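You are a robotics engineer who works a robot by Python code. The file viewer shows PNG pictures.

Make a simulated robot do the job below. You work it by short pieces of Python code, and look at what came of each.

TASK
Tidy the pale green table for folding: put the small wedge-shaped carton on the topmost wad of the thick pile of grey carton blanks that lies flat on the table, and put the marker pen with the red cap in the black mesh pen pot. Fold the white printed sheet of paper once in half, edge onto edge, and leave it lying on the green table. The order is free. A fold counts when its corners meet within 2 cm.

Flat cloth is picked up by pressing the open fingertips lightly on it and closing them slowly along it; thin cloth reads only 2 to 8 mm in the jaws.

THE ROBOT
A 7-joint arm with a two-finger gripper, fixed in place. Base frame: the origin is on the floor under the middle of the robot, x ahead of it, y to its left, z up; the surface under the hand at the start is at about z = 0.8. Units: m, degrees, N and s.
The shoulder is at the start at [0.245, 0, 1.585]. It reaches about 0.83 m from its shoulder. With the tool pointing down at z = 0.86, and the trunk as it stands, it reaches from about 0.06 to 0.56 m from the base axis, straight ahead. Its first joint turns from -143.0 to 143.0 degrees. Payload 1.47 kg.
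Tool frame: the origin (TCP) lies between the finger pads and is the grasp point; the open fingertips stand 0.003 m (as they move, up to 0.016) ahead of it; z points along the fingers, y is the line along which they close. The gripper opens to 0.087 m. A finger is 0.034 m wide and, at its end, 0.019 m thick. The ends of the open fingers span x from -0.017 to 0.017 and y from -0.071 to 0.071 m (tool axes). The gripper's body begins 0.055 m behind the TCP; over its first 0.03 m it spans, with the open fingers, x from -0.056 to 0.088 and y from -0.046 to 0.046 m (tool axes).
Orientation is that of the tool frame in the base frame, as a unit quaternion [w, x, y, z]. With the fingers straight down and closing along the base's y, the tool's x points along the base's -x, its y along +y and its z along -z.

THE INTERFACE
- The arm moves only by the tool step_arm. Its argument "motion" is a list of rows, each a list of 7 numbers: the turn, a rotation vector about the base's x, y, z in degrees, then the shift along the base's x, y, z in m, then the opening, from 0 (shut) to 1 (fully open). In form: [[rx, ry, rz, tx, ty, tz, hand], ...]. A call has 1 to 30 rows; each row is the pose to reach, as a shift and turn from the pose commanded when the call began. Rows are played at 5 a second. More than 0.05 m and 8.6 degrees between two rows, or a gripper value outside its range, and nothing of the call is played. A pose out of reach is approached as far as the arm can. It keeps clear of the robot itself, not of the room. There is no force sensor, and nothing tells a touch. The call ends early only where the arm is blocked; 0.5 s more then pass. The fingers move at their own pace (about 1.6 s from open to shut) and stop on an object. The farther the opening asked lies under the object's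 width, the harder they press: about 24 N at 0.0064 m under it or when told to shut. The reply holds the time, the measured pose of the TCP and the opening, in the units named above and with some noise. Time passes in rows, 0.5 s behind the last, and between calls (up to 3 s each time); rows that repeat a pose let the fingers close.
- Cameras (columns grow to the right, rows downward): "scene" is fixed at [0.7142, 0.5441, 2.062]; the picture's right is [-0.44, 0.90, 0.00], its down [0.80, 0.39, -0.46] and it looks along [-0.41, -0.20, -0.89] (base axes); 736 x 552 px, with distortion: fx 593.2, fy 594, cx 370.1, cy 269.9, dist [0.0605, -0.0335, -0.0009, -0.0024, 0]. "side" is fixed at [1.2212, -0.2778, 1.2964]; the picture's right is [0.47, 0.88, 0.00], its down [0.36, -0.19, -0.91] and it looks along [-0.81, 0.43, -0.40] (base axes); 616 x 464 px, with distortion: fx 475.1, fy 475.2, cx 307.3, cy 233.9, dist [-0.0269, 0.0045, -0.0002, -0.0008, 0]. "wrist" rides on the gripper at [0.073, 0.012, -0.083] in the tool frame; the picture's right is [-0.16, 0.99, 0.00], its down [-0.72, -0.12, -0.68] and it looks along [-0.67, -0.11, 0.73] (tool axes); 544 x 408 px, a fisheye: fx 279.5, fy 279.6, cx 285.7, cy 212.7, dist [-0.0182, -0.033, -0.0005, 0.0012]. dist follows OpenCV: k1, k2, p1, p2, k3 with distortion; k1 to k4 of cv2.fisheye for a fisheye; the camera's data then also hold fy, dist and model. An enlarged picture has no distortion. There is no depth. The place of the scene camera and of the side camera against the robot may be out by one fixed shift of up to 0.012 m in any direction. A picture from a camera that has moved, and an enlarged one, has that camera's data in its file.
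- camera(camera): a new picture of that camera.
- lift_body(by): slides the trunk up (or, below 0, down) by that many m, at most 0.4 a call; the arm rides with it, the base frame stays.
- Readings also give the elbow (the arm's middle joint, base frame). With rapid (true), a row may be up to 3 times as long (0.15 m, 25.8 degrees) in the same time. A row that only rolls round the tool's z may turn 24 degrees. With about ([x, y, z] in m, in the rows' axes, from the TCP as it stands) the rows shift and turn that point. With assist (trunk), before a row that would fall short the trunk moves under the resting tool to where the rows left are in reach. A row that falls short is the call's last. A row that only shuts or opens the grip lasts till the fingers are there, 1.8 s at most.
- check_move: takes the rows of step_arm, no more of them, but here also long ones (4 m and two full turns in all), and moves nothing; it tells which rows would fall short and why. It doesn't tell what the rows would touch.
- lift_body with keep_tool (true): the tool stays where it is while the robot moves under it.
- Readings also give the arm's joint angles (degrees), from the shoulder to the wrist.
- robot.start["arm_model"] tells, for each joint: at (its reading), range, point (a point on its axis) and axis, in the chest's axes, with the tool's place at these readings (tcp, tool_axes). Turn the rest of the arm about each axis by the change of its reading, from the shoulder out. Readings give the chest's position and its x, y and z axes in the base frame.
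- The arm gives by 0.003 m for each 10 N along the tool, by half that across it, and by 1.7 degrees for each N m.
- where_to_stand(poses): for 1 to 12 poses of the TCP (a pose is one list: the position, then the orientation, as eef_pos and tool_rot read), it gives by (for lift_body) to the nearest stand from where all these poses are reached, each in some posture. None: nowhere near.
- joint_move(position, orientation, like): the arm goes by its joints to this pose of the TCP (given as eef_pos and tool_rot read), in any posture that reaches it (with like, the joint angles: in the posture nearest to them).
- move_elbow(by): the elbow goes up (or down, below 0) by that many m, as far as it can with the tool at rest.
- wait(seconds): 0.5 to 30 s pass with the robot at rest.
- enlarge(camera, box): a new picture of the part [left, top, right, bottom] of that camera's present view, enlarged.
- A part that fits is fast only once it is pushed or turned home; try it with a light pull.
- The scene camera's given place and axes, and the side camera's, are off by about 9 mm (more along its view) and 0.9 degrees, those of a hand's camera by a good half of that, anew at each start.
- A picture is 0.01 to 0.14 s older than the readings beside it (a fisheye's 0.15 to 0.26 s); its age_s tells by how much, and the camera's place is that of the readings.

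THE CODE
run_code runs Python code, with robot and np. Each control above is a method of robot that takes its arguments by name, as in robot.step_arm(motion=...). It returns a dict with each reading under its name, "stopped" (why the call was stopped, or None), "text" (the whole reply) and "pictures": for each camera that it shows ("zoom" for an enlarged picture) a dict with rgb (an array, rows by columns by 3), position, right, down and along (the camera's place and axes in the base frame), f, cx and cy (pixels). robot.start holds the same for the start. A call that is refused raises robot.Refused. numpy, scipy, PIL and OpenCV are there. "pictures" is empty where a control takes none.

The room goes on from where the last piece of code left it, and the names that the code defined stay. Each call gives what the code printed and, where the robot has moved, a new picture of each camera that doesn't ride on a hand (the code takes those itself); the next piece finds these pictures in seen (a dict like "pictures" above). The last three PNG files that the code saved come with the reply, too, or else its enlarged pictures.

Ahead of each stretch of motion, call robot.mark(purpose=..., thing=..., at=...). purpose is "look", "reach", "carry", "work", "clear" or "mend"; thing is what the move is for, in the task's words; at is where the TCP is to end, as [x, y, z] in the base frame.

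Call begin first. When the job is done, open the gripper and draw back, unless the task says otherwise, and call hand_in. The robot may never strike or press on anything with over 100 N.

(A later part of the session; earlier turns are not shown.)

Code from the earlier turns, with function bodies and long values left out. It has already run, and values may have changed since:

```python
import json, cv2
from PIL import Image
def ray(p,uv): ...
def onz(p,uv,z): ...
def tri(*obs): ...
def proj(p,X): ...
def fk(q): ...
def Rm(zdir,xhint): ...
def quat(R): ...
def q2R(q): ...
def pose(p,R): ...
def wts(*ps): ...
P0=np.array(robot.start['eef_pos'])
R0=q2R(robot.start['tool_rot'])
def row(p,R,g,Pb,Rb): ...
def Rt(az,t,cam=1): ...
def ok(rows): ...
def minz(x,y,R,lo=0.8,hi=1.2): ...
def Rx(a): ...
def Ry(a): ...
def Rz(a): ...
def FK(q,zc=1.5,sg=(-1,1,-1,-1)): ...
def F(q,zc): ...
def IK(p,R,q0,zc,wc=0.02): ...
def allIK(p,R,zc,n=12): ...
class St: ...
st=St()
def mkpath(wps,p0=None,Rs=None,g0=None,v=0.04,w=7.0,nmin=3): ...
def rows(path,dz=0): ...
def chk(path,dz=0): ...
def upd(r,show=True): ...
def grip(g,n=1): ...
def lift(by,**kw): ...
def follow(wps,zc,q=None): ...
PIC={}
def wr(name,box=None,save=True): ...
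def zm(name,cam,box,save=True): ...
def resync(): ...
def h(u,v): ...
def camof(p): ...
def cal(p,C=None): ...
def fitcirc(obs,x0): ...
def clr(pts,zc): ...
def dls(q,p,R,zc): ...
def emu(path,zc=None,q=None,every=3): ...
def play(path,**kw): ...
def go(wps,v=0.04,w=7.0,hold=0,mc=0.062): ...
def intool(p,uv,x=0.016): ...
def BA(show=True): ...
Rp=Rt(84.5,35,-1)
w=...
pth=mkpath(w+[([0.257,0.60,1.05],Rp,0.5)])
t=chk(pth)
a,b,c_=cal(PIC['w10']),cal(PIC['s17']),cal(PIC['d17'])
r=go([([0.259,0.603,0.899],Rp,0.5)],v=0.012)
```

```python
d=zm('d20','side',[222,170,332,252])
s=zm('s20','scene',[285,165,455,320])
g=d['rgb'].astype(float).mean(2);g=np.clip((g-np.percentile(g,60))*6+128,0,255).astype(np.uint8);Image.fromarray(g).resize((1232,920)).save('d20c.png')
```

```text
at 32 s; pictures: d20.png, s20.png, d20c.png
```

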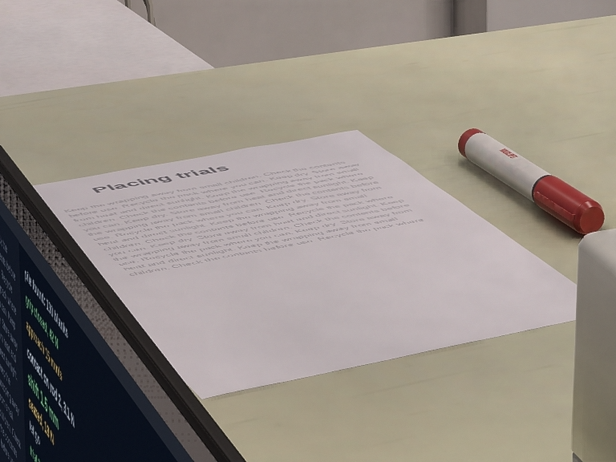

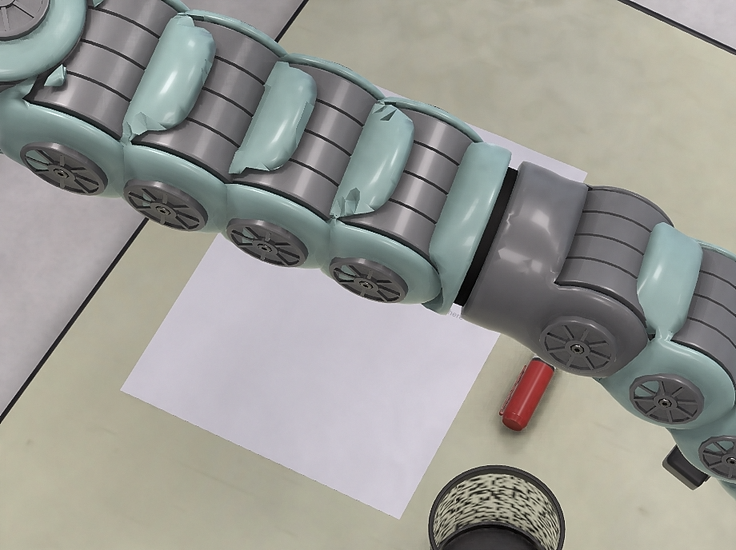

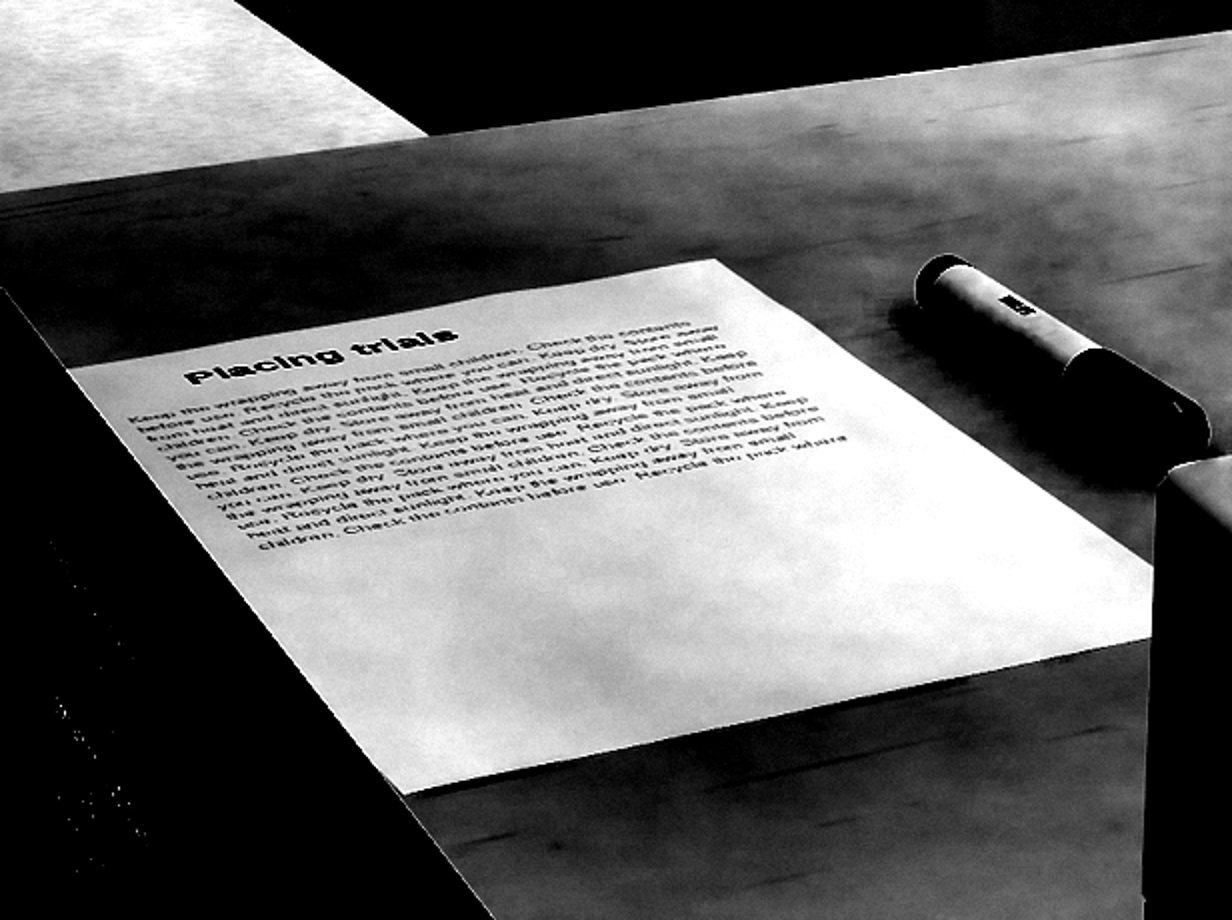

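```python
def it(n,uv,x=0.016): return intool(cal(PIC[n]),h(*uv),x).round(4)
for n,g,L in (('w0',0.087,[(283,378),(897,295),(222,405),(975,315),(375,590),(800,560)]),('w7',0.0803,[(315,363),(862,285),(245,385),(941,298),(338,510),(840,480)]),('w3',0.049,[(437,316),(722,273),(364,328),(802,270),(388,520),(785,485)]),('w6',0.0,[(572,303),(582,300),(500,296),(648,280),(428,525),(738,490)])):
    print(n,g,[it(n,uv)[1:].tolist() for uv in L])
# silhouettes seen from the side
for n,uvs,sx in (('d13',[(340,221),(362,217),(352,205)],-0.016),('d10',[(339,198),(353,196),(279,205),(268,211)],-0.016),('D5',[(437,375),(443,380),(466,360),(202,388),(190,393)],-0.016)):
    p=cal(PIC[n]);p['tcp']=PIC[n].get('tcp',(P0,R0));print(n,[intool(p,uv,sx).round(4)[1:].tolist() for uv in uvs])
Image.fromarray(PIC['d13']['rgb'][90:250,250:430]).resize((1080,960),Image.BICUBIC).save('f1.png')
p=cal(PIC['s20']);print([onz(p,uv,0.802) for uv in [(588,172),(402,519),(121,390)]]);p=cal(PIC['d20']);print([onz(p,uv,0.802) for uv in [(358,130),(202,398)]])
```

```text
w0 0.087 [[-0.0584, -0.0004], [0.0601, 0.0008], [-0.0729, -0.0056], [0.0746, -0.007], [-0.0239, -0.0484], [0.0243, -0.0492]]
w7 0.0803 [[-0.0486, -0.0005], [0.0531, 0.0018], [-0.0654, -0.0031], [0.0681, -0.0038], [-0.0308, -0.037], [0.0318, -0.0406]]
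w3 0.049 [[-0.028, 0.0121], [0.0291, 0.0138], [-0.0451, 0.013], [0.0455, 0.0124], [-0.0255, -0.0388], [0.0259, -0.0398]]
w6 0.0 [[0.0004, 0.0084], [0.0022, 0.009], [-0.014, 0.0153], [0.015, 0.0135], [-0.0179, -0.0398], [0.0203, -0.0392]]
d13 [[-0.0086, 0.0153], [0.0094, 0.0155], [0.0007, 0.0055]]
d10 [[0.0271, 0.0122], [0.0404, 0.0124], [-0.0285, 0.01], [-0.0386, 0.0137]]
D5 [[0.0575, 0.002], [0.0606, 0.0043], [0.0725, -0.0036], [-0.0599, 0.0023], [-0.0657, 0.004]]
[array([-0.081,  0.31 ,  0.802]), array([0.217, 0.306, 0.802]), array([0.214, 0.096, 0.802])]
[array([-0.078,  0.312,  0.802]), array([0.214, 0.095, 0.802])]
at 32 s; pictures: f1.png
```

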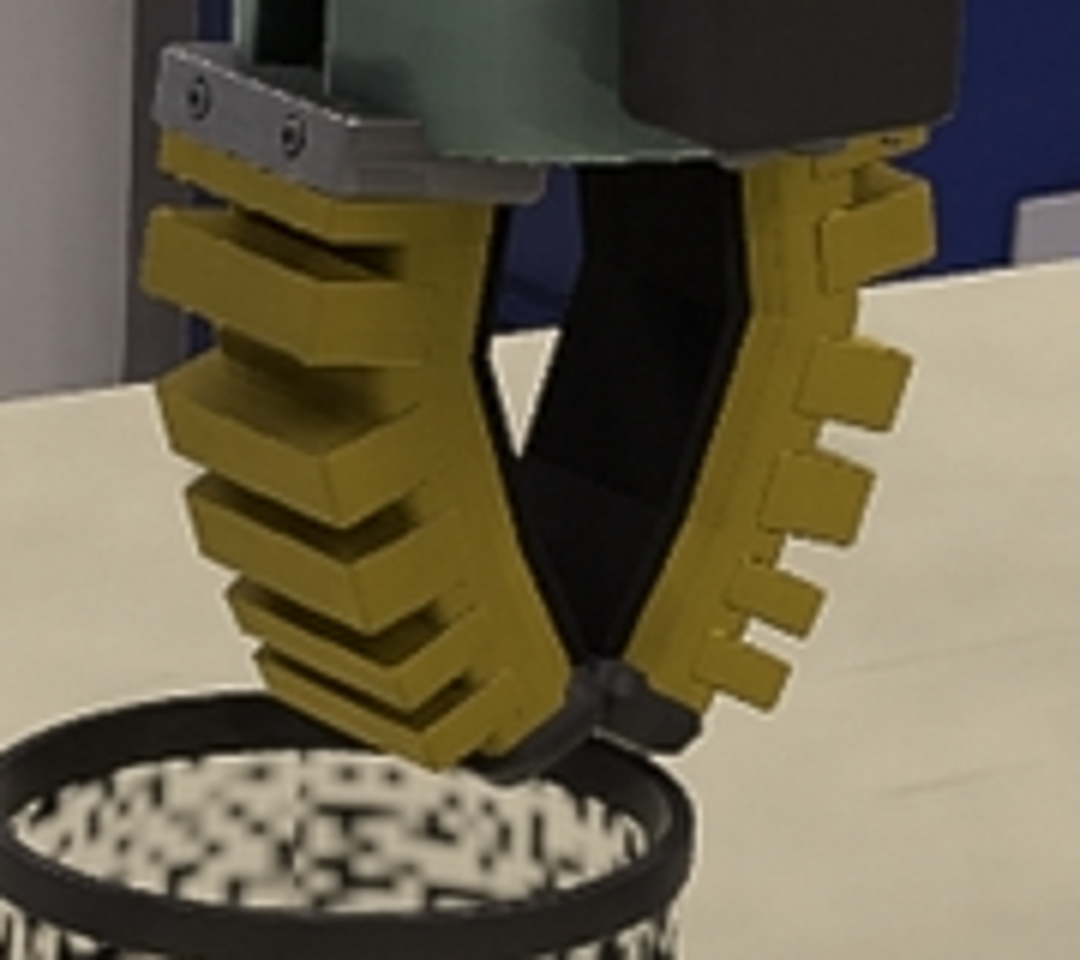

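```python
PYAW=-0.95
def Rf(t,yaw=None):
    yaw=PYAW if yaw is None else yaw
    return Rz(np.radians(yaw))@Ry(np.radians(t))@Rm([0,0,-1],[0,-1,0])
print(Rf(55))
w=[([0.17,0.41,1.0],Rt(87,15,-1),0.72),([0.09,0.25,0.92],Rf(0),0.72),([0.067,0.203,0.85],Rf(0),0.72)]
w2=[([0.067,0.203,0.81],Rf(0),0.72),([0.067,0.203,0.95],Rf(15),0),([0.12,0.203,0.90],Rf(45),0),([0.185,0.203,0.83],Rf(58),0),([0.215,0.203,0.855],Rf(52),0)]
pth=mkpath(w+w2);print(chk(pth));q,c=emu(pth,every=2);print(F(q,st.zc)[2])
```

```text
[[-0.017 -0.573 -0.819]
 [-1.     0.01   0.014]
 [ 0.     0.819 -0.574]]
every row is in reach
1 [0.243 0.566 1.043] [-57.  22. -23.   4. -27. -20.  18.] e 0.0 clr 0.146 elbow [0.258 0.299 1.244]
3 [0.21  0.495 1.026] [-49.  12. -34.  11. -52. -26.   7.] e 0.0 clr 0.136 elbow [0.209 0.247 1.216]
5 [0.177 0.425 1.005] [-63.   7. -36.  18. -64. -29.  -5.] e 0.0 clr 0.108 elbow [0.15  0.205 1.203]
7 [0.143 0.356 0.98 ] [-78.   4. -36.  22. -70. -30.  -8.] e 0.0 clr 0.083 elbow [0.112 0.159 1.192]
9 [0.109 0.288 0.948] [-89.   1. -36.  24. -72. -31.  -5.] e 0.0 clr 0.074 elbow [0.091 0.113 1.178]
11 [0.081 0.232 0.903] [-91.  -2. -36.  22. -71. -28.   2.] e 0.0 clr 0.075 elbow [0.083 0.077 1.161]
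13 [0.067 0.203 0.827] [-80.  -3. -29.  17. -64. -23.  12.] e 0.0 clr 0.096 elbow [0.093 0.065 1.118]
15 [0.067 0.203 0.841] [-81.  -4. -31.  19. -61. -24.   2.] e 0.0 clr 0.089 elbow [0.092 0.06  1.128]
17 [0.067 0.203 0.923] [-106.   -3.  -36.   29.  -59.  -31.   -7.] e 0.0 clr 0.076 elbow [0.09  0.045 1.164]
19 [0.069 0.203 0.948] [-110.   -3.  -36.   33.  -52.  -34.  -15.] e 0.0 clr 0.075 elbow [0.1   0.046 1.17 ]
21 [0.092 0.203 0.927] [-85.  -6. -33.  32. -33. -36. -33.] e 0.0 clr 0.083 elbow [0.129 0.067 1.145]
23 [0.128 0.203 0.891] [-42.  -7. -28.  26. -26. -39. -54.] e 0.0 clr 0.081 elbow [0.175 0.109 1.113]
25 [0.185 0.203 0.83 ] [ -9.   1. -16.  11.  -8. -35. -58.] e 0.0 clr 0.108 elbow [0.292 0.116 1.062]
27 [0.215 0.203 0.855] [-11.  -2. -20.  17. -21. -39. -63.] e 0.0 clr 0.096 elbow [0.274 0.129 1.082]
[[ 0.245  0.     1.394]
 [ 0.244 -0.     1.347]
 [ 0.241 -0.001  1.3  ]
 [ 0.236 -0.002  1.253]
 [ 0.229  0.014  1.209]
 [ 0.22   0.043  1.174]
 [ 0.225  0.074  1.139]
 [ 0.244  0.103  1.107]
 [ 0.274  0.129  1.082]
 [ 0.314  0.147  1.065]
 [ 0.354  0.166  1.049]
 [ 0.371  0.187  1.01 ]
 [ 0.359  0.201  0.967]
 [ 0.311  0.201  0.93 ]
 [ 0.215  0.203  0.855]]
at 32 s; pictures: scene, side
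```

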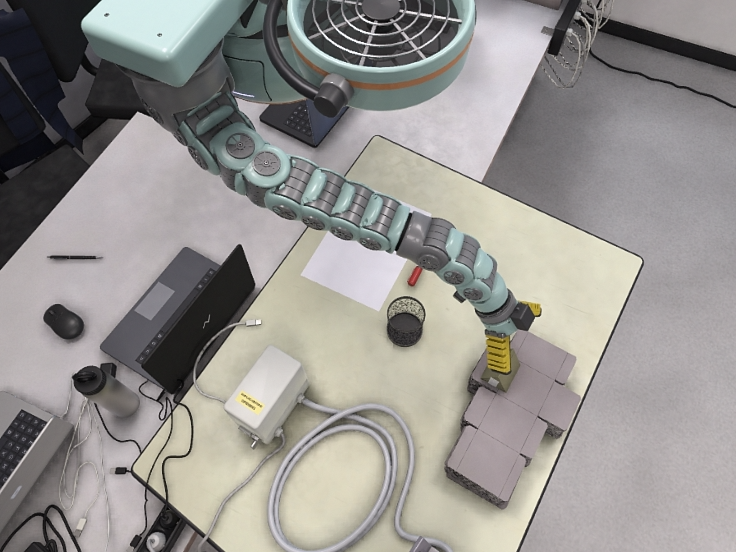

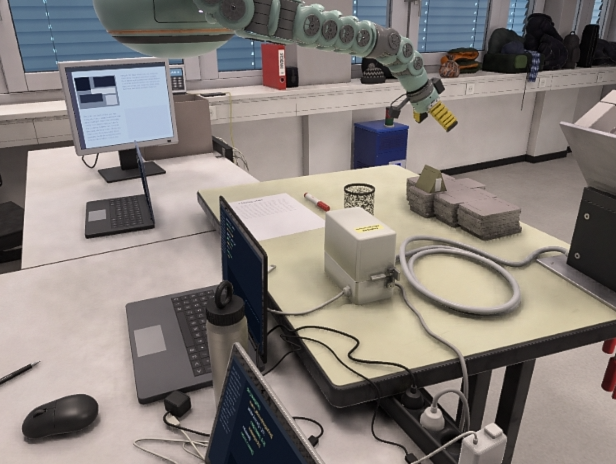

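```python
robot.mark(purpose='reach',thing='white printed sheet of paper',at=[0.067,0.203,0.811])
w=[([0.17,0.41,0.99],Rt(87,15,-1),0.72),([0.09,0.25,0.905],Rf(0),0.72),([0.067,0.203,0.85],Rf(0),0.72)]
go(w)
wr('w12');zm('d21','side',[215,150,345,255]);zm('s21','scene',[285,165,455,320])
```

```text
t 35.6 pos [0.0663, 0.2015, 0.8503] err mm [-0.7 -1.5  0.3] deg [-0.2  0.  -0.2] grip 0.0639 q [-94.  -2. -29.  21. -59. -26.  11.] zc 1.3913 elbow [0.0933, 0.0514, 1.1198] stopped None
at 36 s; pictures: scene, side, w12.png, d21.png, s21.png
```

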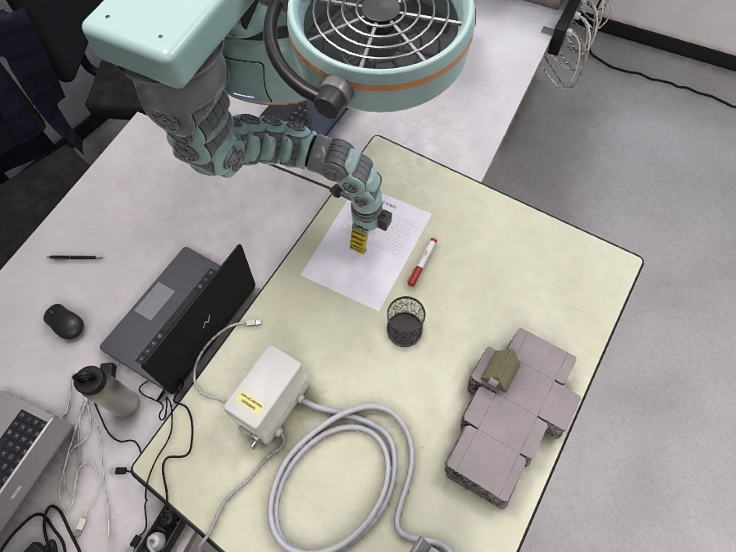

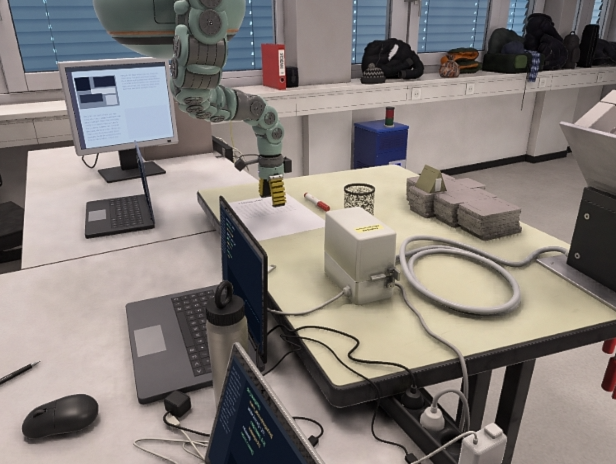

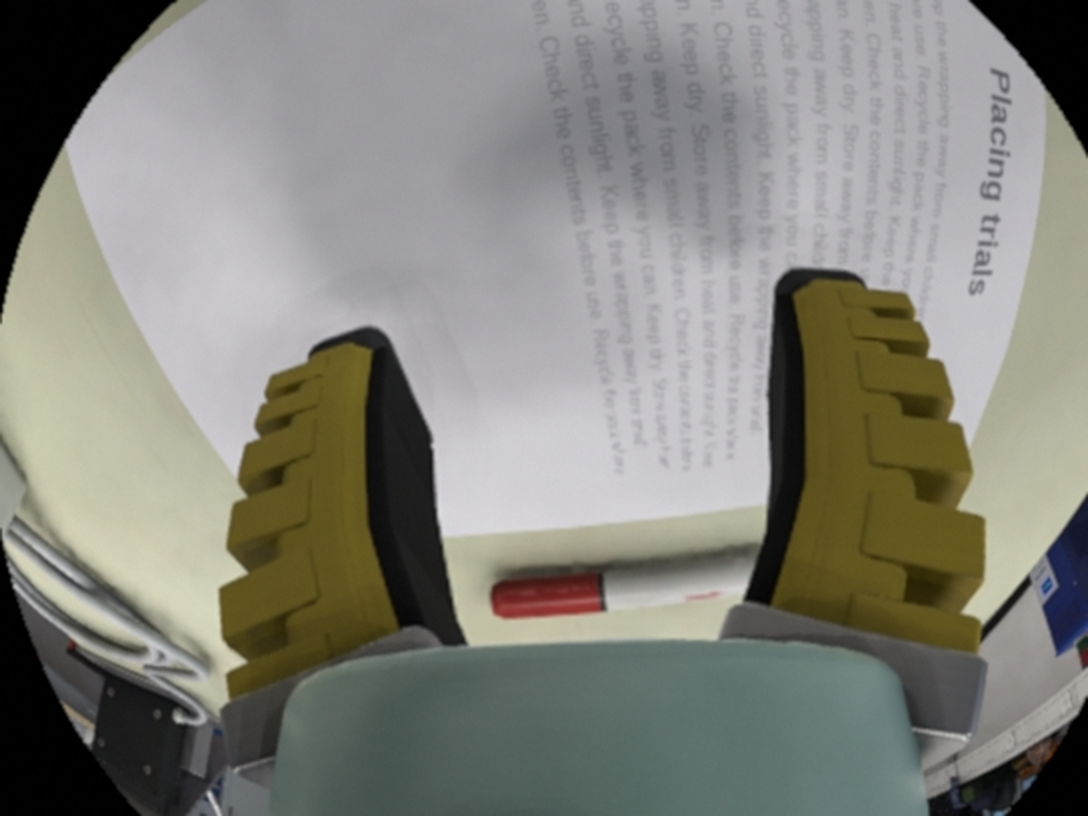

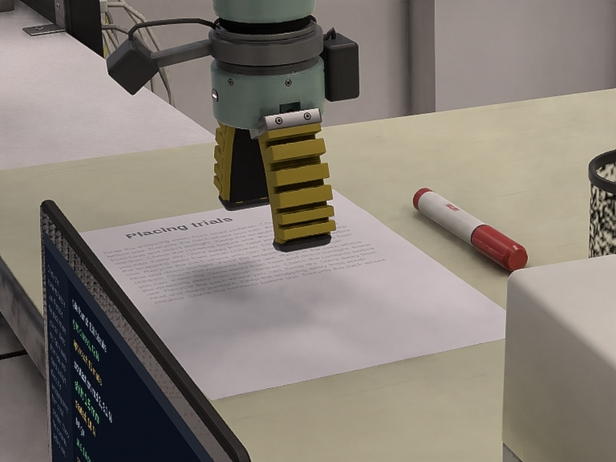

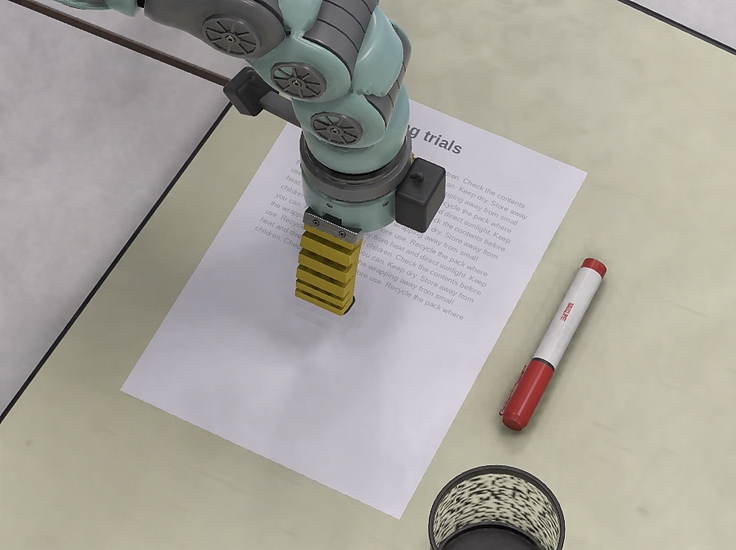

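```python
p=cal(PIC['w12'])
E1=[(72,163),(105,255),(160,360),(228,468)];E2=[(1045,100),(1042,180),(1020,300),(980,420)];E3=[(460,535),(600,523),(750,505)]
for zt in (0.800,0.802):
    a=np.array([onz(p,h(*u),zt) for u in E1]);b=np.array([onz(p,h(*u),zt) for u in E2]);c=np.array([onz(p,h(*u),zt) for u in E3])
    print(zt,a[:,:2].tolist().__repr__()[:0],a[:,:2].round(4).tolist(),b[:,:2].round(4).tolist(),c[:,:2].round(4).tolist(),'len',(a[:,0].mean()-b[:,0].mean()).round(4),'mid',((a[:,0].mean()+b[:,0].mean())/2).round(4))
print(it('w12',(385,335)),it('w12',(778,278)),it('w12',(368,325)),it('w12',(795,268)))
```

```text
0.8  [[0.2201, 0.1101], [0.2205, 0.1502], [0.2204, 0.1974], [0.223, 0.2544]] [[-0.0867, 0.1485], [-0.0863, 0.1782], [-0.0852, 0.2253], [-0.0836, 0.2829]] [[0.1354, 0.3086], [0.0778, 0.3098], [0.0181, 0.311]] len 0.3065 mid 0.0678
0.802  [[0.2177, 0.1104], [0.218, 0.1499], [0.2179, 0.1965], [0.2205, 0.2526]] [[-0.0845, 0.1483], [-0.0841, 0.1775], [-0.0831, 0.224], [-0.0815, 0.2807]] [[0.1342, 0.3059], [0.0775, 0.3072], [0.0186, 0.3083]] len 0.3018 mid 0.0676
[ 0.016 -0.037  0.005] [0.016 0.038 0.007] [ 0.016 -0.043  0.011] [0.016 0.043 0.01 ]
at 36 s; pictures: none, as the robot has not moved
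```

```python
go([([0.068,0.2035,0.8115],Rf(0),0.72)],v=0.012,hold=1)
wr('w13');zm('d22','side',[245,180,315,233])
a=PIC['w12']['rgb'].astype(int);b=PIC['w13']['rgb'].astype(int)
Image.fromarray(np.hstack([a[120:240,130:450],]).astype(np.uint8)).resize((1280,480),Image.BICUBIC).save('t1.png')
Image.fromarray(np.vstack([a[120:240,130:450],b[120:240,130:450]]).astype(np.uint8)).resize((1280,960),Image.BICUBIC).save('t1.png')
```

```text
t 37.1 pos [0.0691, 0.2035, 0.8144] err mm [1.1 0.  2.9] deg [-0.2  0.  -0.2] grip 0.0644 q [-86.  -2. -25.  17. -54. -24.  15.] zc 1.3915 elbow [0.1063, 0.0637, 1.0987] stopped None
at 37 s; pictures: scene, side, w13.png, d22.png, t1.png
```

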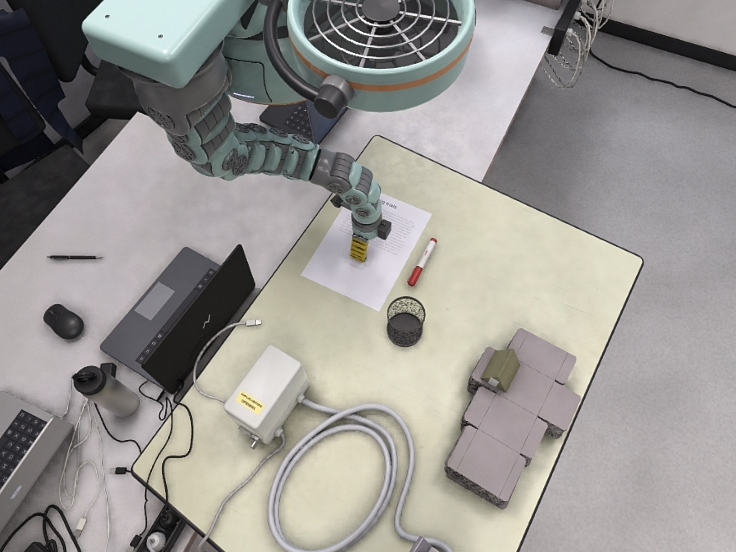

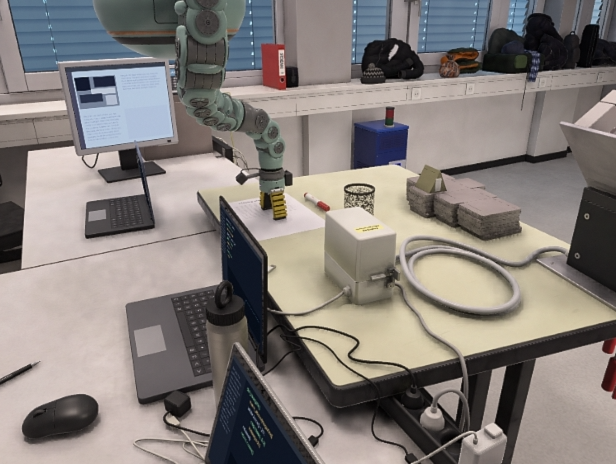

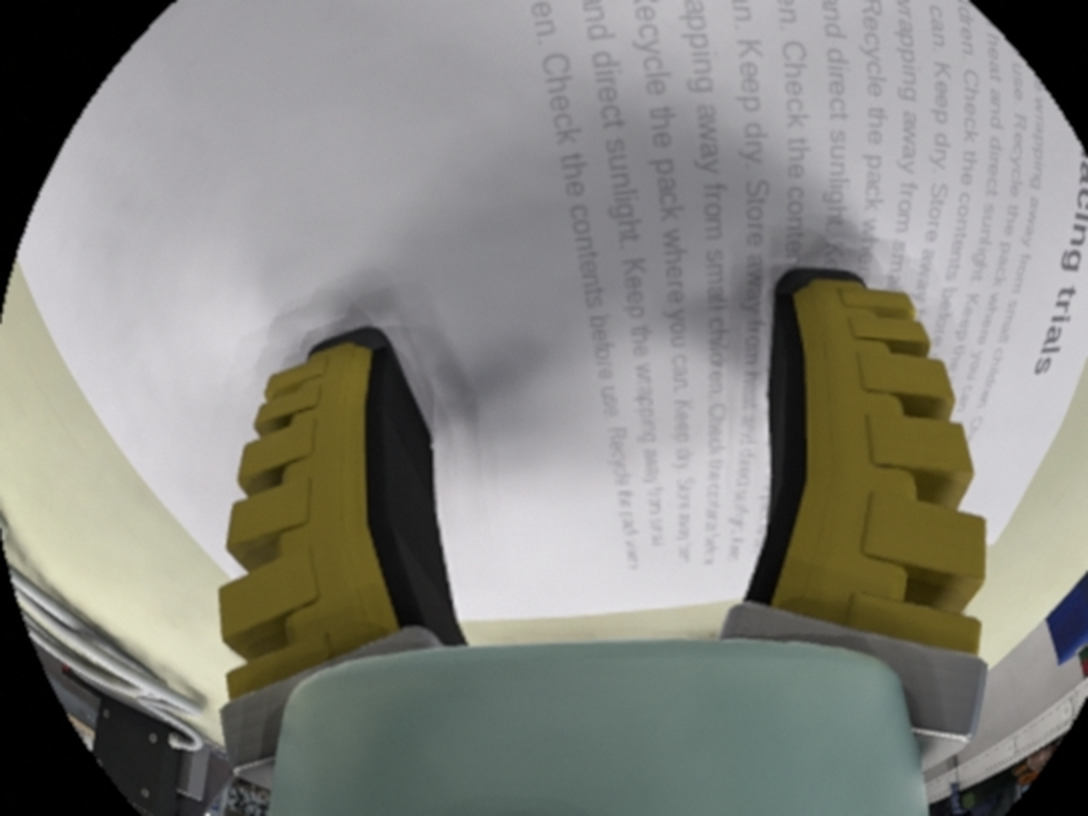

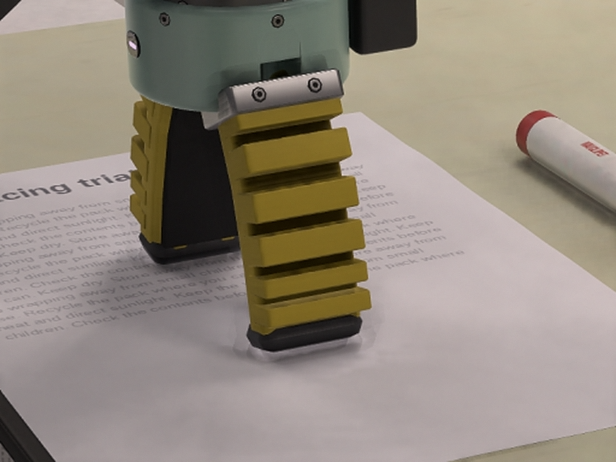

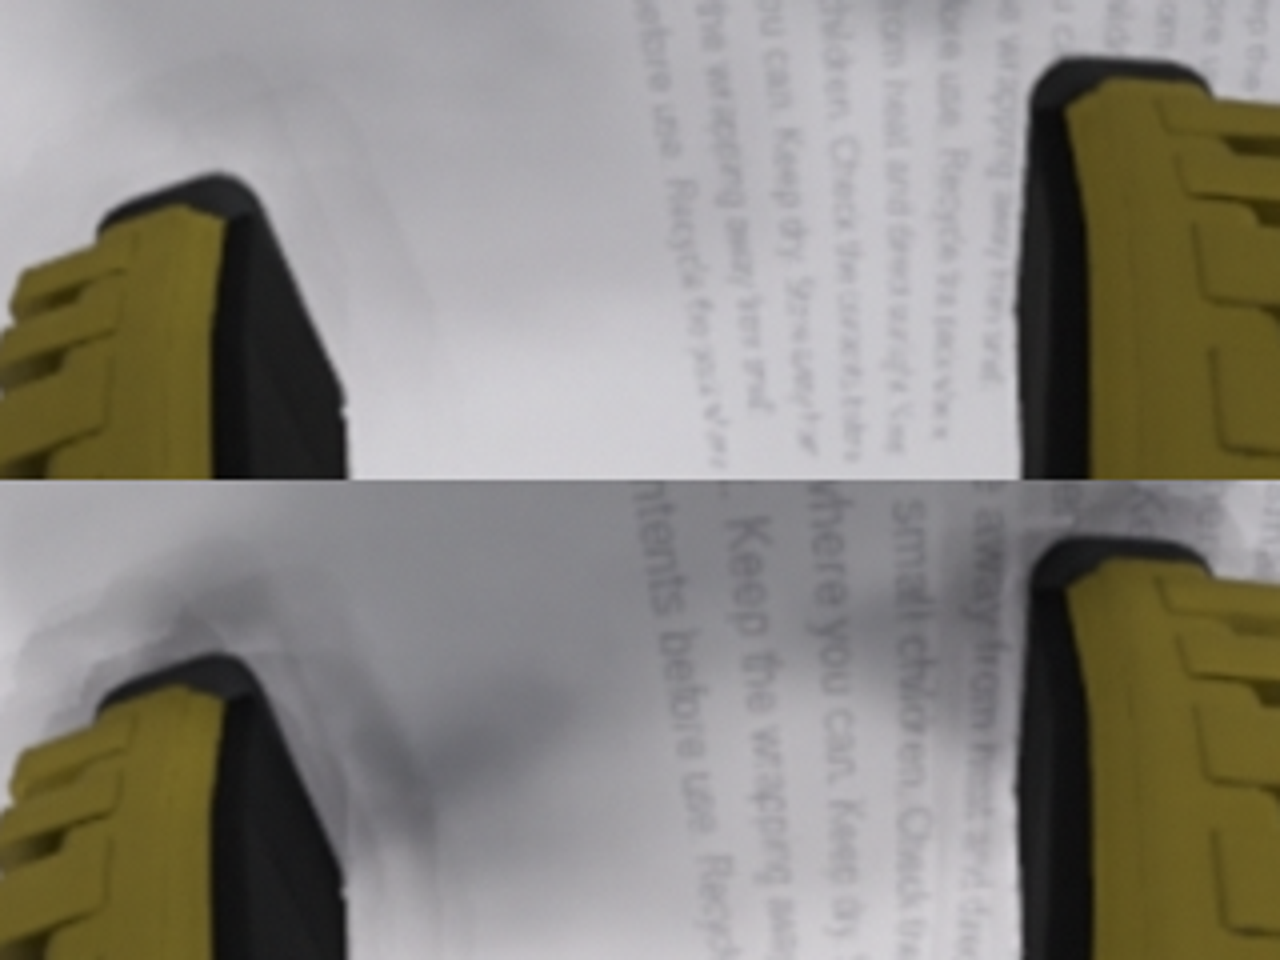

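```python
r=robot.camera(camera='wrist');print({k:v for k,v in r.items() if k!='pictures'});p=r['pictures']['wrist'];print(p['position'],PIC['w13']['position'],PIC['w12']['position'],PIC['w12']['position'][2]-PIC['w12']['tcp'][0][2])
def rect(p,z,x0,x1,y0,y1,s=4000):
    xs=np.arange(x0,x1,1/s);ys=np.arange(y0,y1,1/s);Y,X=np.meshgrid(ys,xs)
    uv=proj(p,np.stack([X.ravel(),Y.ravel(),np.full(X.size,z)],1)).reshape(*X.shape,2).astype(np.float32)
    return cv2.remap(p['rgb'],uv[...,0],uv[...,1],cv2.INTER_CUBIC)
zm('d23','side',[245,180,315,233],save=False)
ims=[rect(cal(q),0.802,0.0,0.125,0.13,0.25) for q in (PIC['w12'],p,PIC['d23'])]
Image.fromarray(np.hstack(ims)).save('t2.png')
print(tri((cal(p),h(790,270)),(cal(PIC['d23']),(160,263))))
```

```text
{'stopped': None, 'text': 'taken', 'taken': ''}
[0.056 0.131 0.897] [0.056 0.131 0.897] [0.054 0.129 0.934] 0.08420000000000005
(array([0.027, 0.188, 0.802]), [0.0, 0.0])
at 37 s; pictures: t2.png
```

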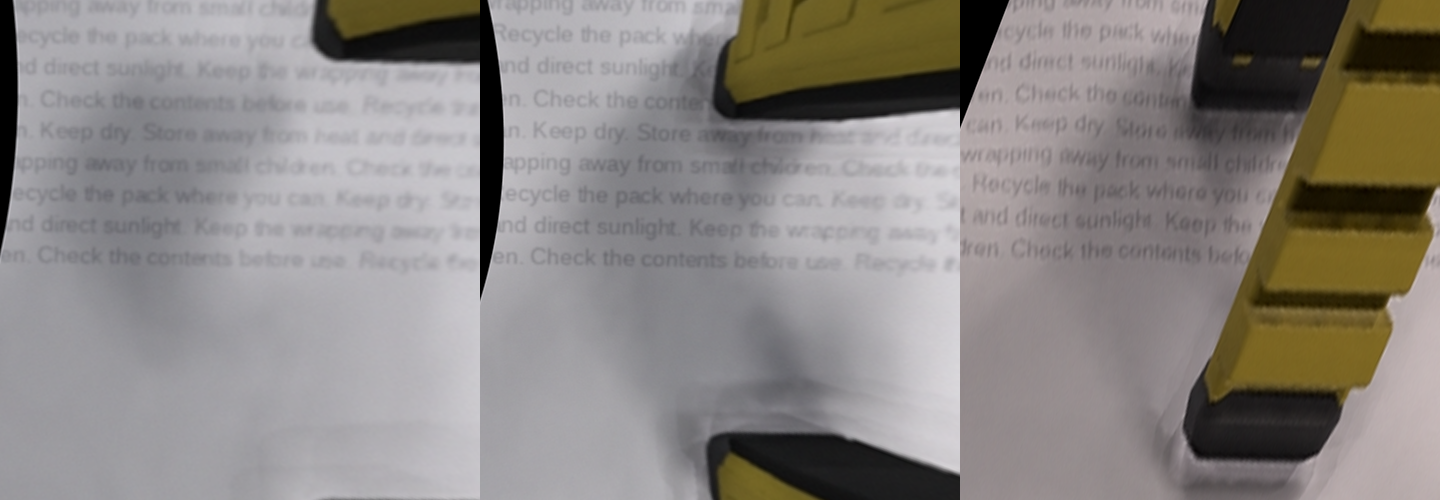

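```python
robot.mark(purpose='work',thing='white printed sheet of paper',at=[0.068,0.2035,0.8155])
def tipz(w): return 0.016-0.0048*((w-0.018)/0.046)**2
def zc_(g): return 0.8115+0.85*(tipz(g*0.087)-tipz(0.0635))
play([(np.array([0.068,0.2035,zc_(g)]),Rf(0),float(g)) for g in np.linspace(0.66,0.36,6)])
wr('w14');zm('d24','side',[215,150,345,255]);zm('s24','scene',[285,165,455,320])
```

```text
t 40.6 pos [0.0689, 0.2023, 0.8171] err mm [ 0.9 -1.2  2. ] deg [ 0.2  0.1 -0.3] grip 0.0305 q [-87.  -2. -26.  17. -55. -24.  15.] zc 1.3913 elbow [0.104, 0.059, 1.1049] stopped None
at 41 s; pictures: scene, side, w14.png, d24.png, s24.png
```

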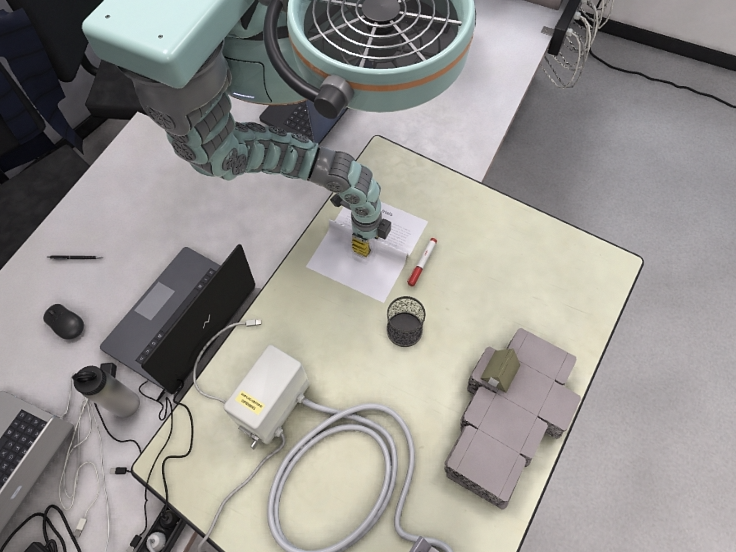

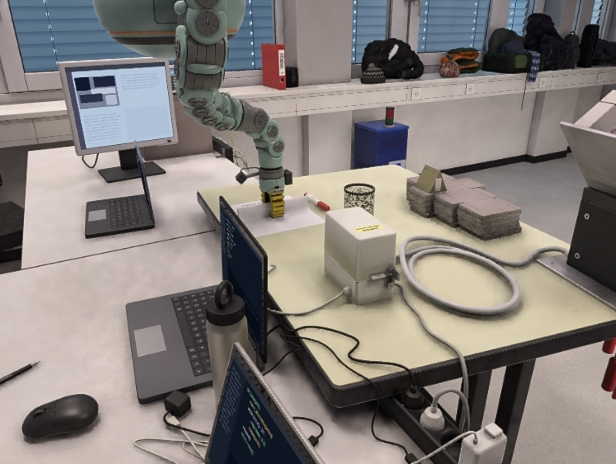

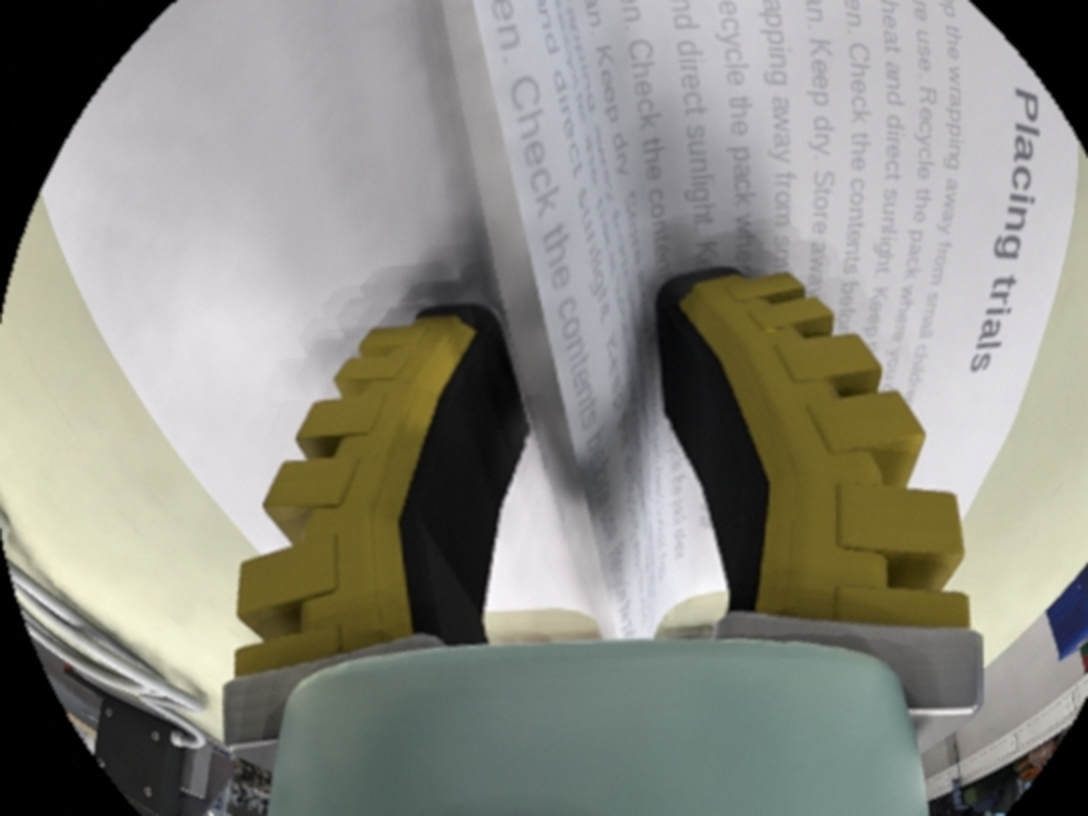

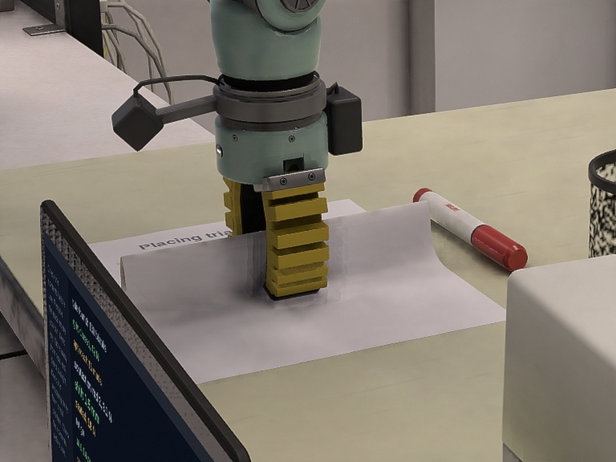

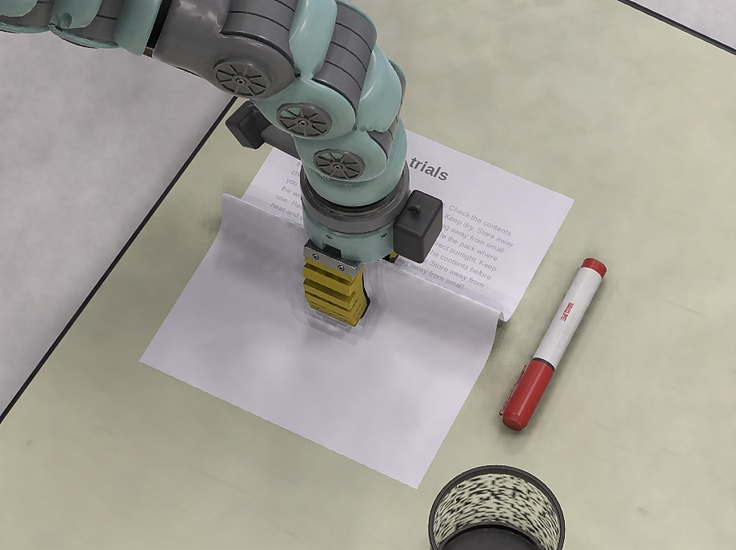

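```python
play([(np.array([0.068,0.2035,zc_(g)+0.0005]),Rf(0),float(g)) for g in (0.28,0.2,0.12,0.05,0.0)])
wr('w15');zm('d25','side',[215,150,345,255]);zm('s25','scene',[285,165,455,320])
```

```text
t 48.5 pos [0.0675, 0.2037, 0.8153] err mm [-0.5  0.2 -0.1] deg [ 0.2 -0.1 -0.2] grip 0.0041 q [-87.  -2. -26.  17. -55. -24.  15.] zc 1.3913 elbow [0.103, 0.0621, 1.1028] stopped None
at 49 s; pictures: scene, side, w15.png, d25.png, s25.png
```

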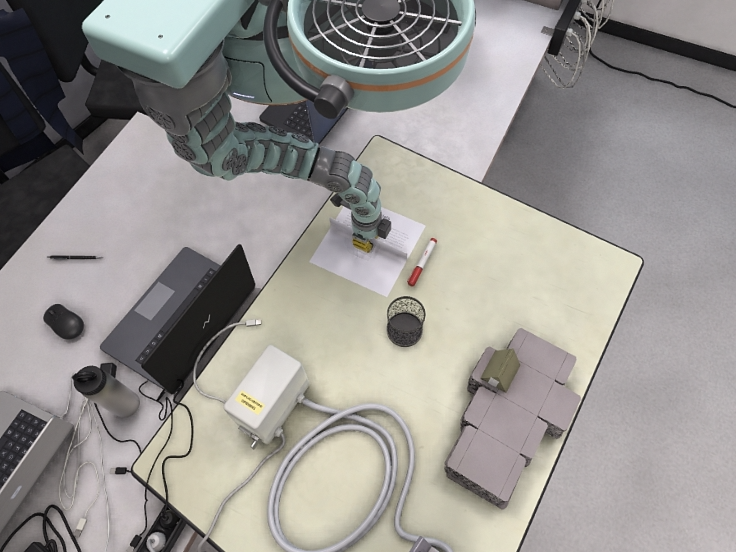

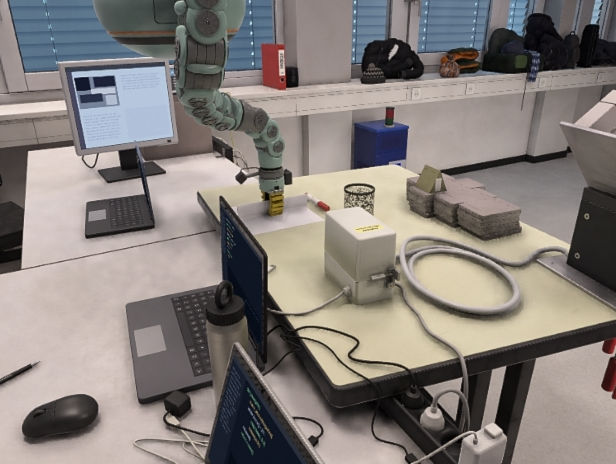

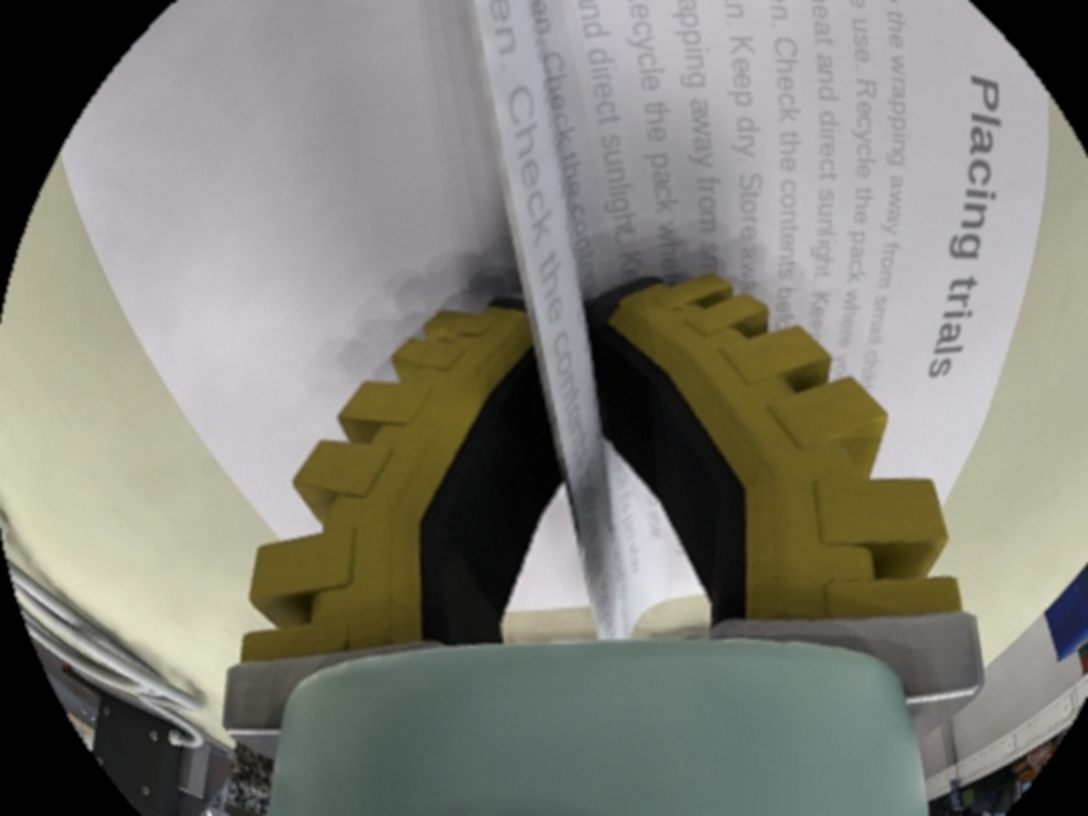

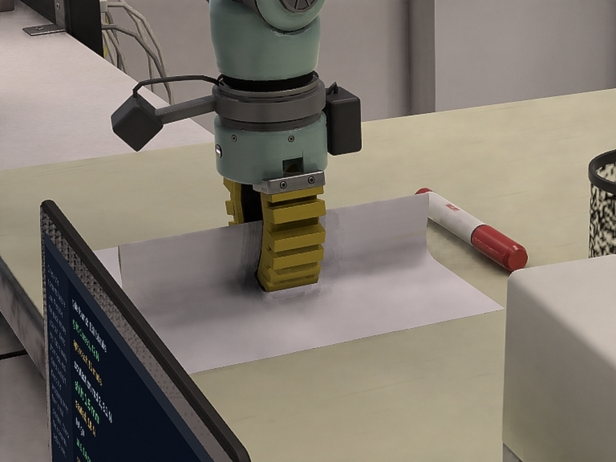

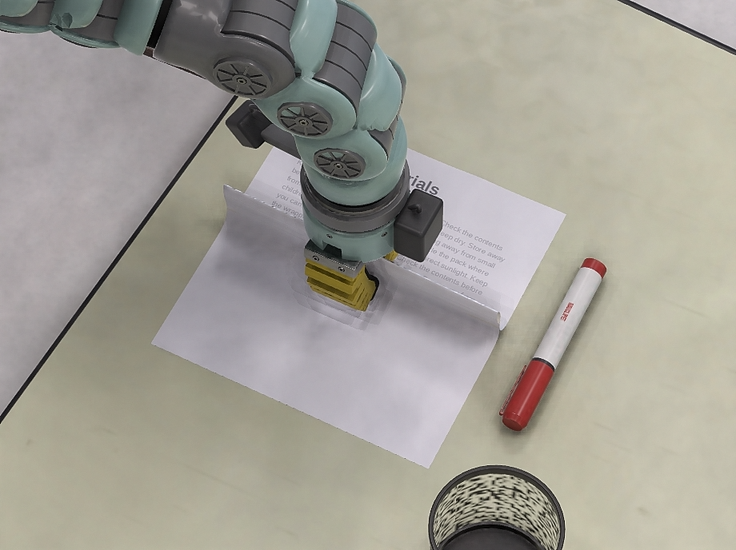

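```python
p=cal(PIC['s25']);print([onz(p,uv,0.803) for uv in [(566,214),(429,468),(151,343)]])
go([([0.068,0.2035,0.90],Rf(0),0.0),([0.068,0.2035,0.94],Rf(10),0.0)],v=0.018)
wr('w16');zm('d26','side',[205,120,365,250]);zm('s26','scene',[285,165,455,320])
```

```text
[array([-0.041,  0.31 ,  0.803]), array([0.177, 0.307, 0.803]), array([0.174, 0.097, 0.803])]
t 50.6 pos [0.0681, 0.2023, 0.9404] err mm [ 0.1 -1.2  0.4] deg [ 0.3  0.1 -0.1] grip 0.0041 q [-116.   -1.  -31.   32.  -55.  -34.   -3.] zc 1.392 elbow [0.0931, 0.0379, 1.1578] stopped None
at 51 s; pictures: scene, side, w16.png, d26.png, s26.png
```

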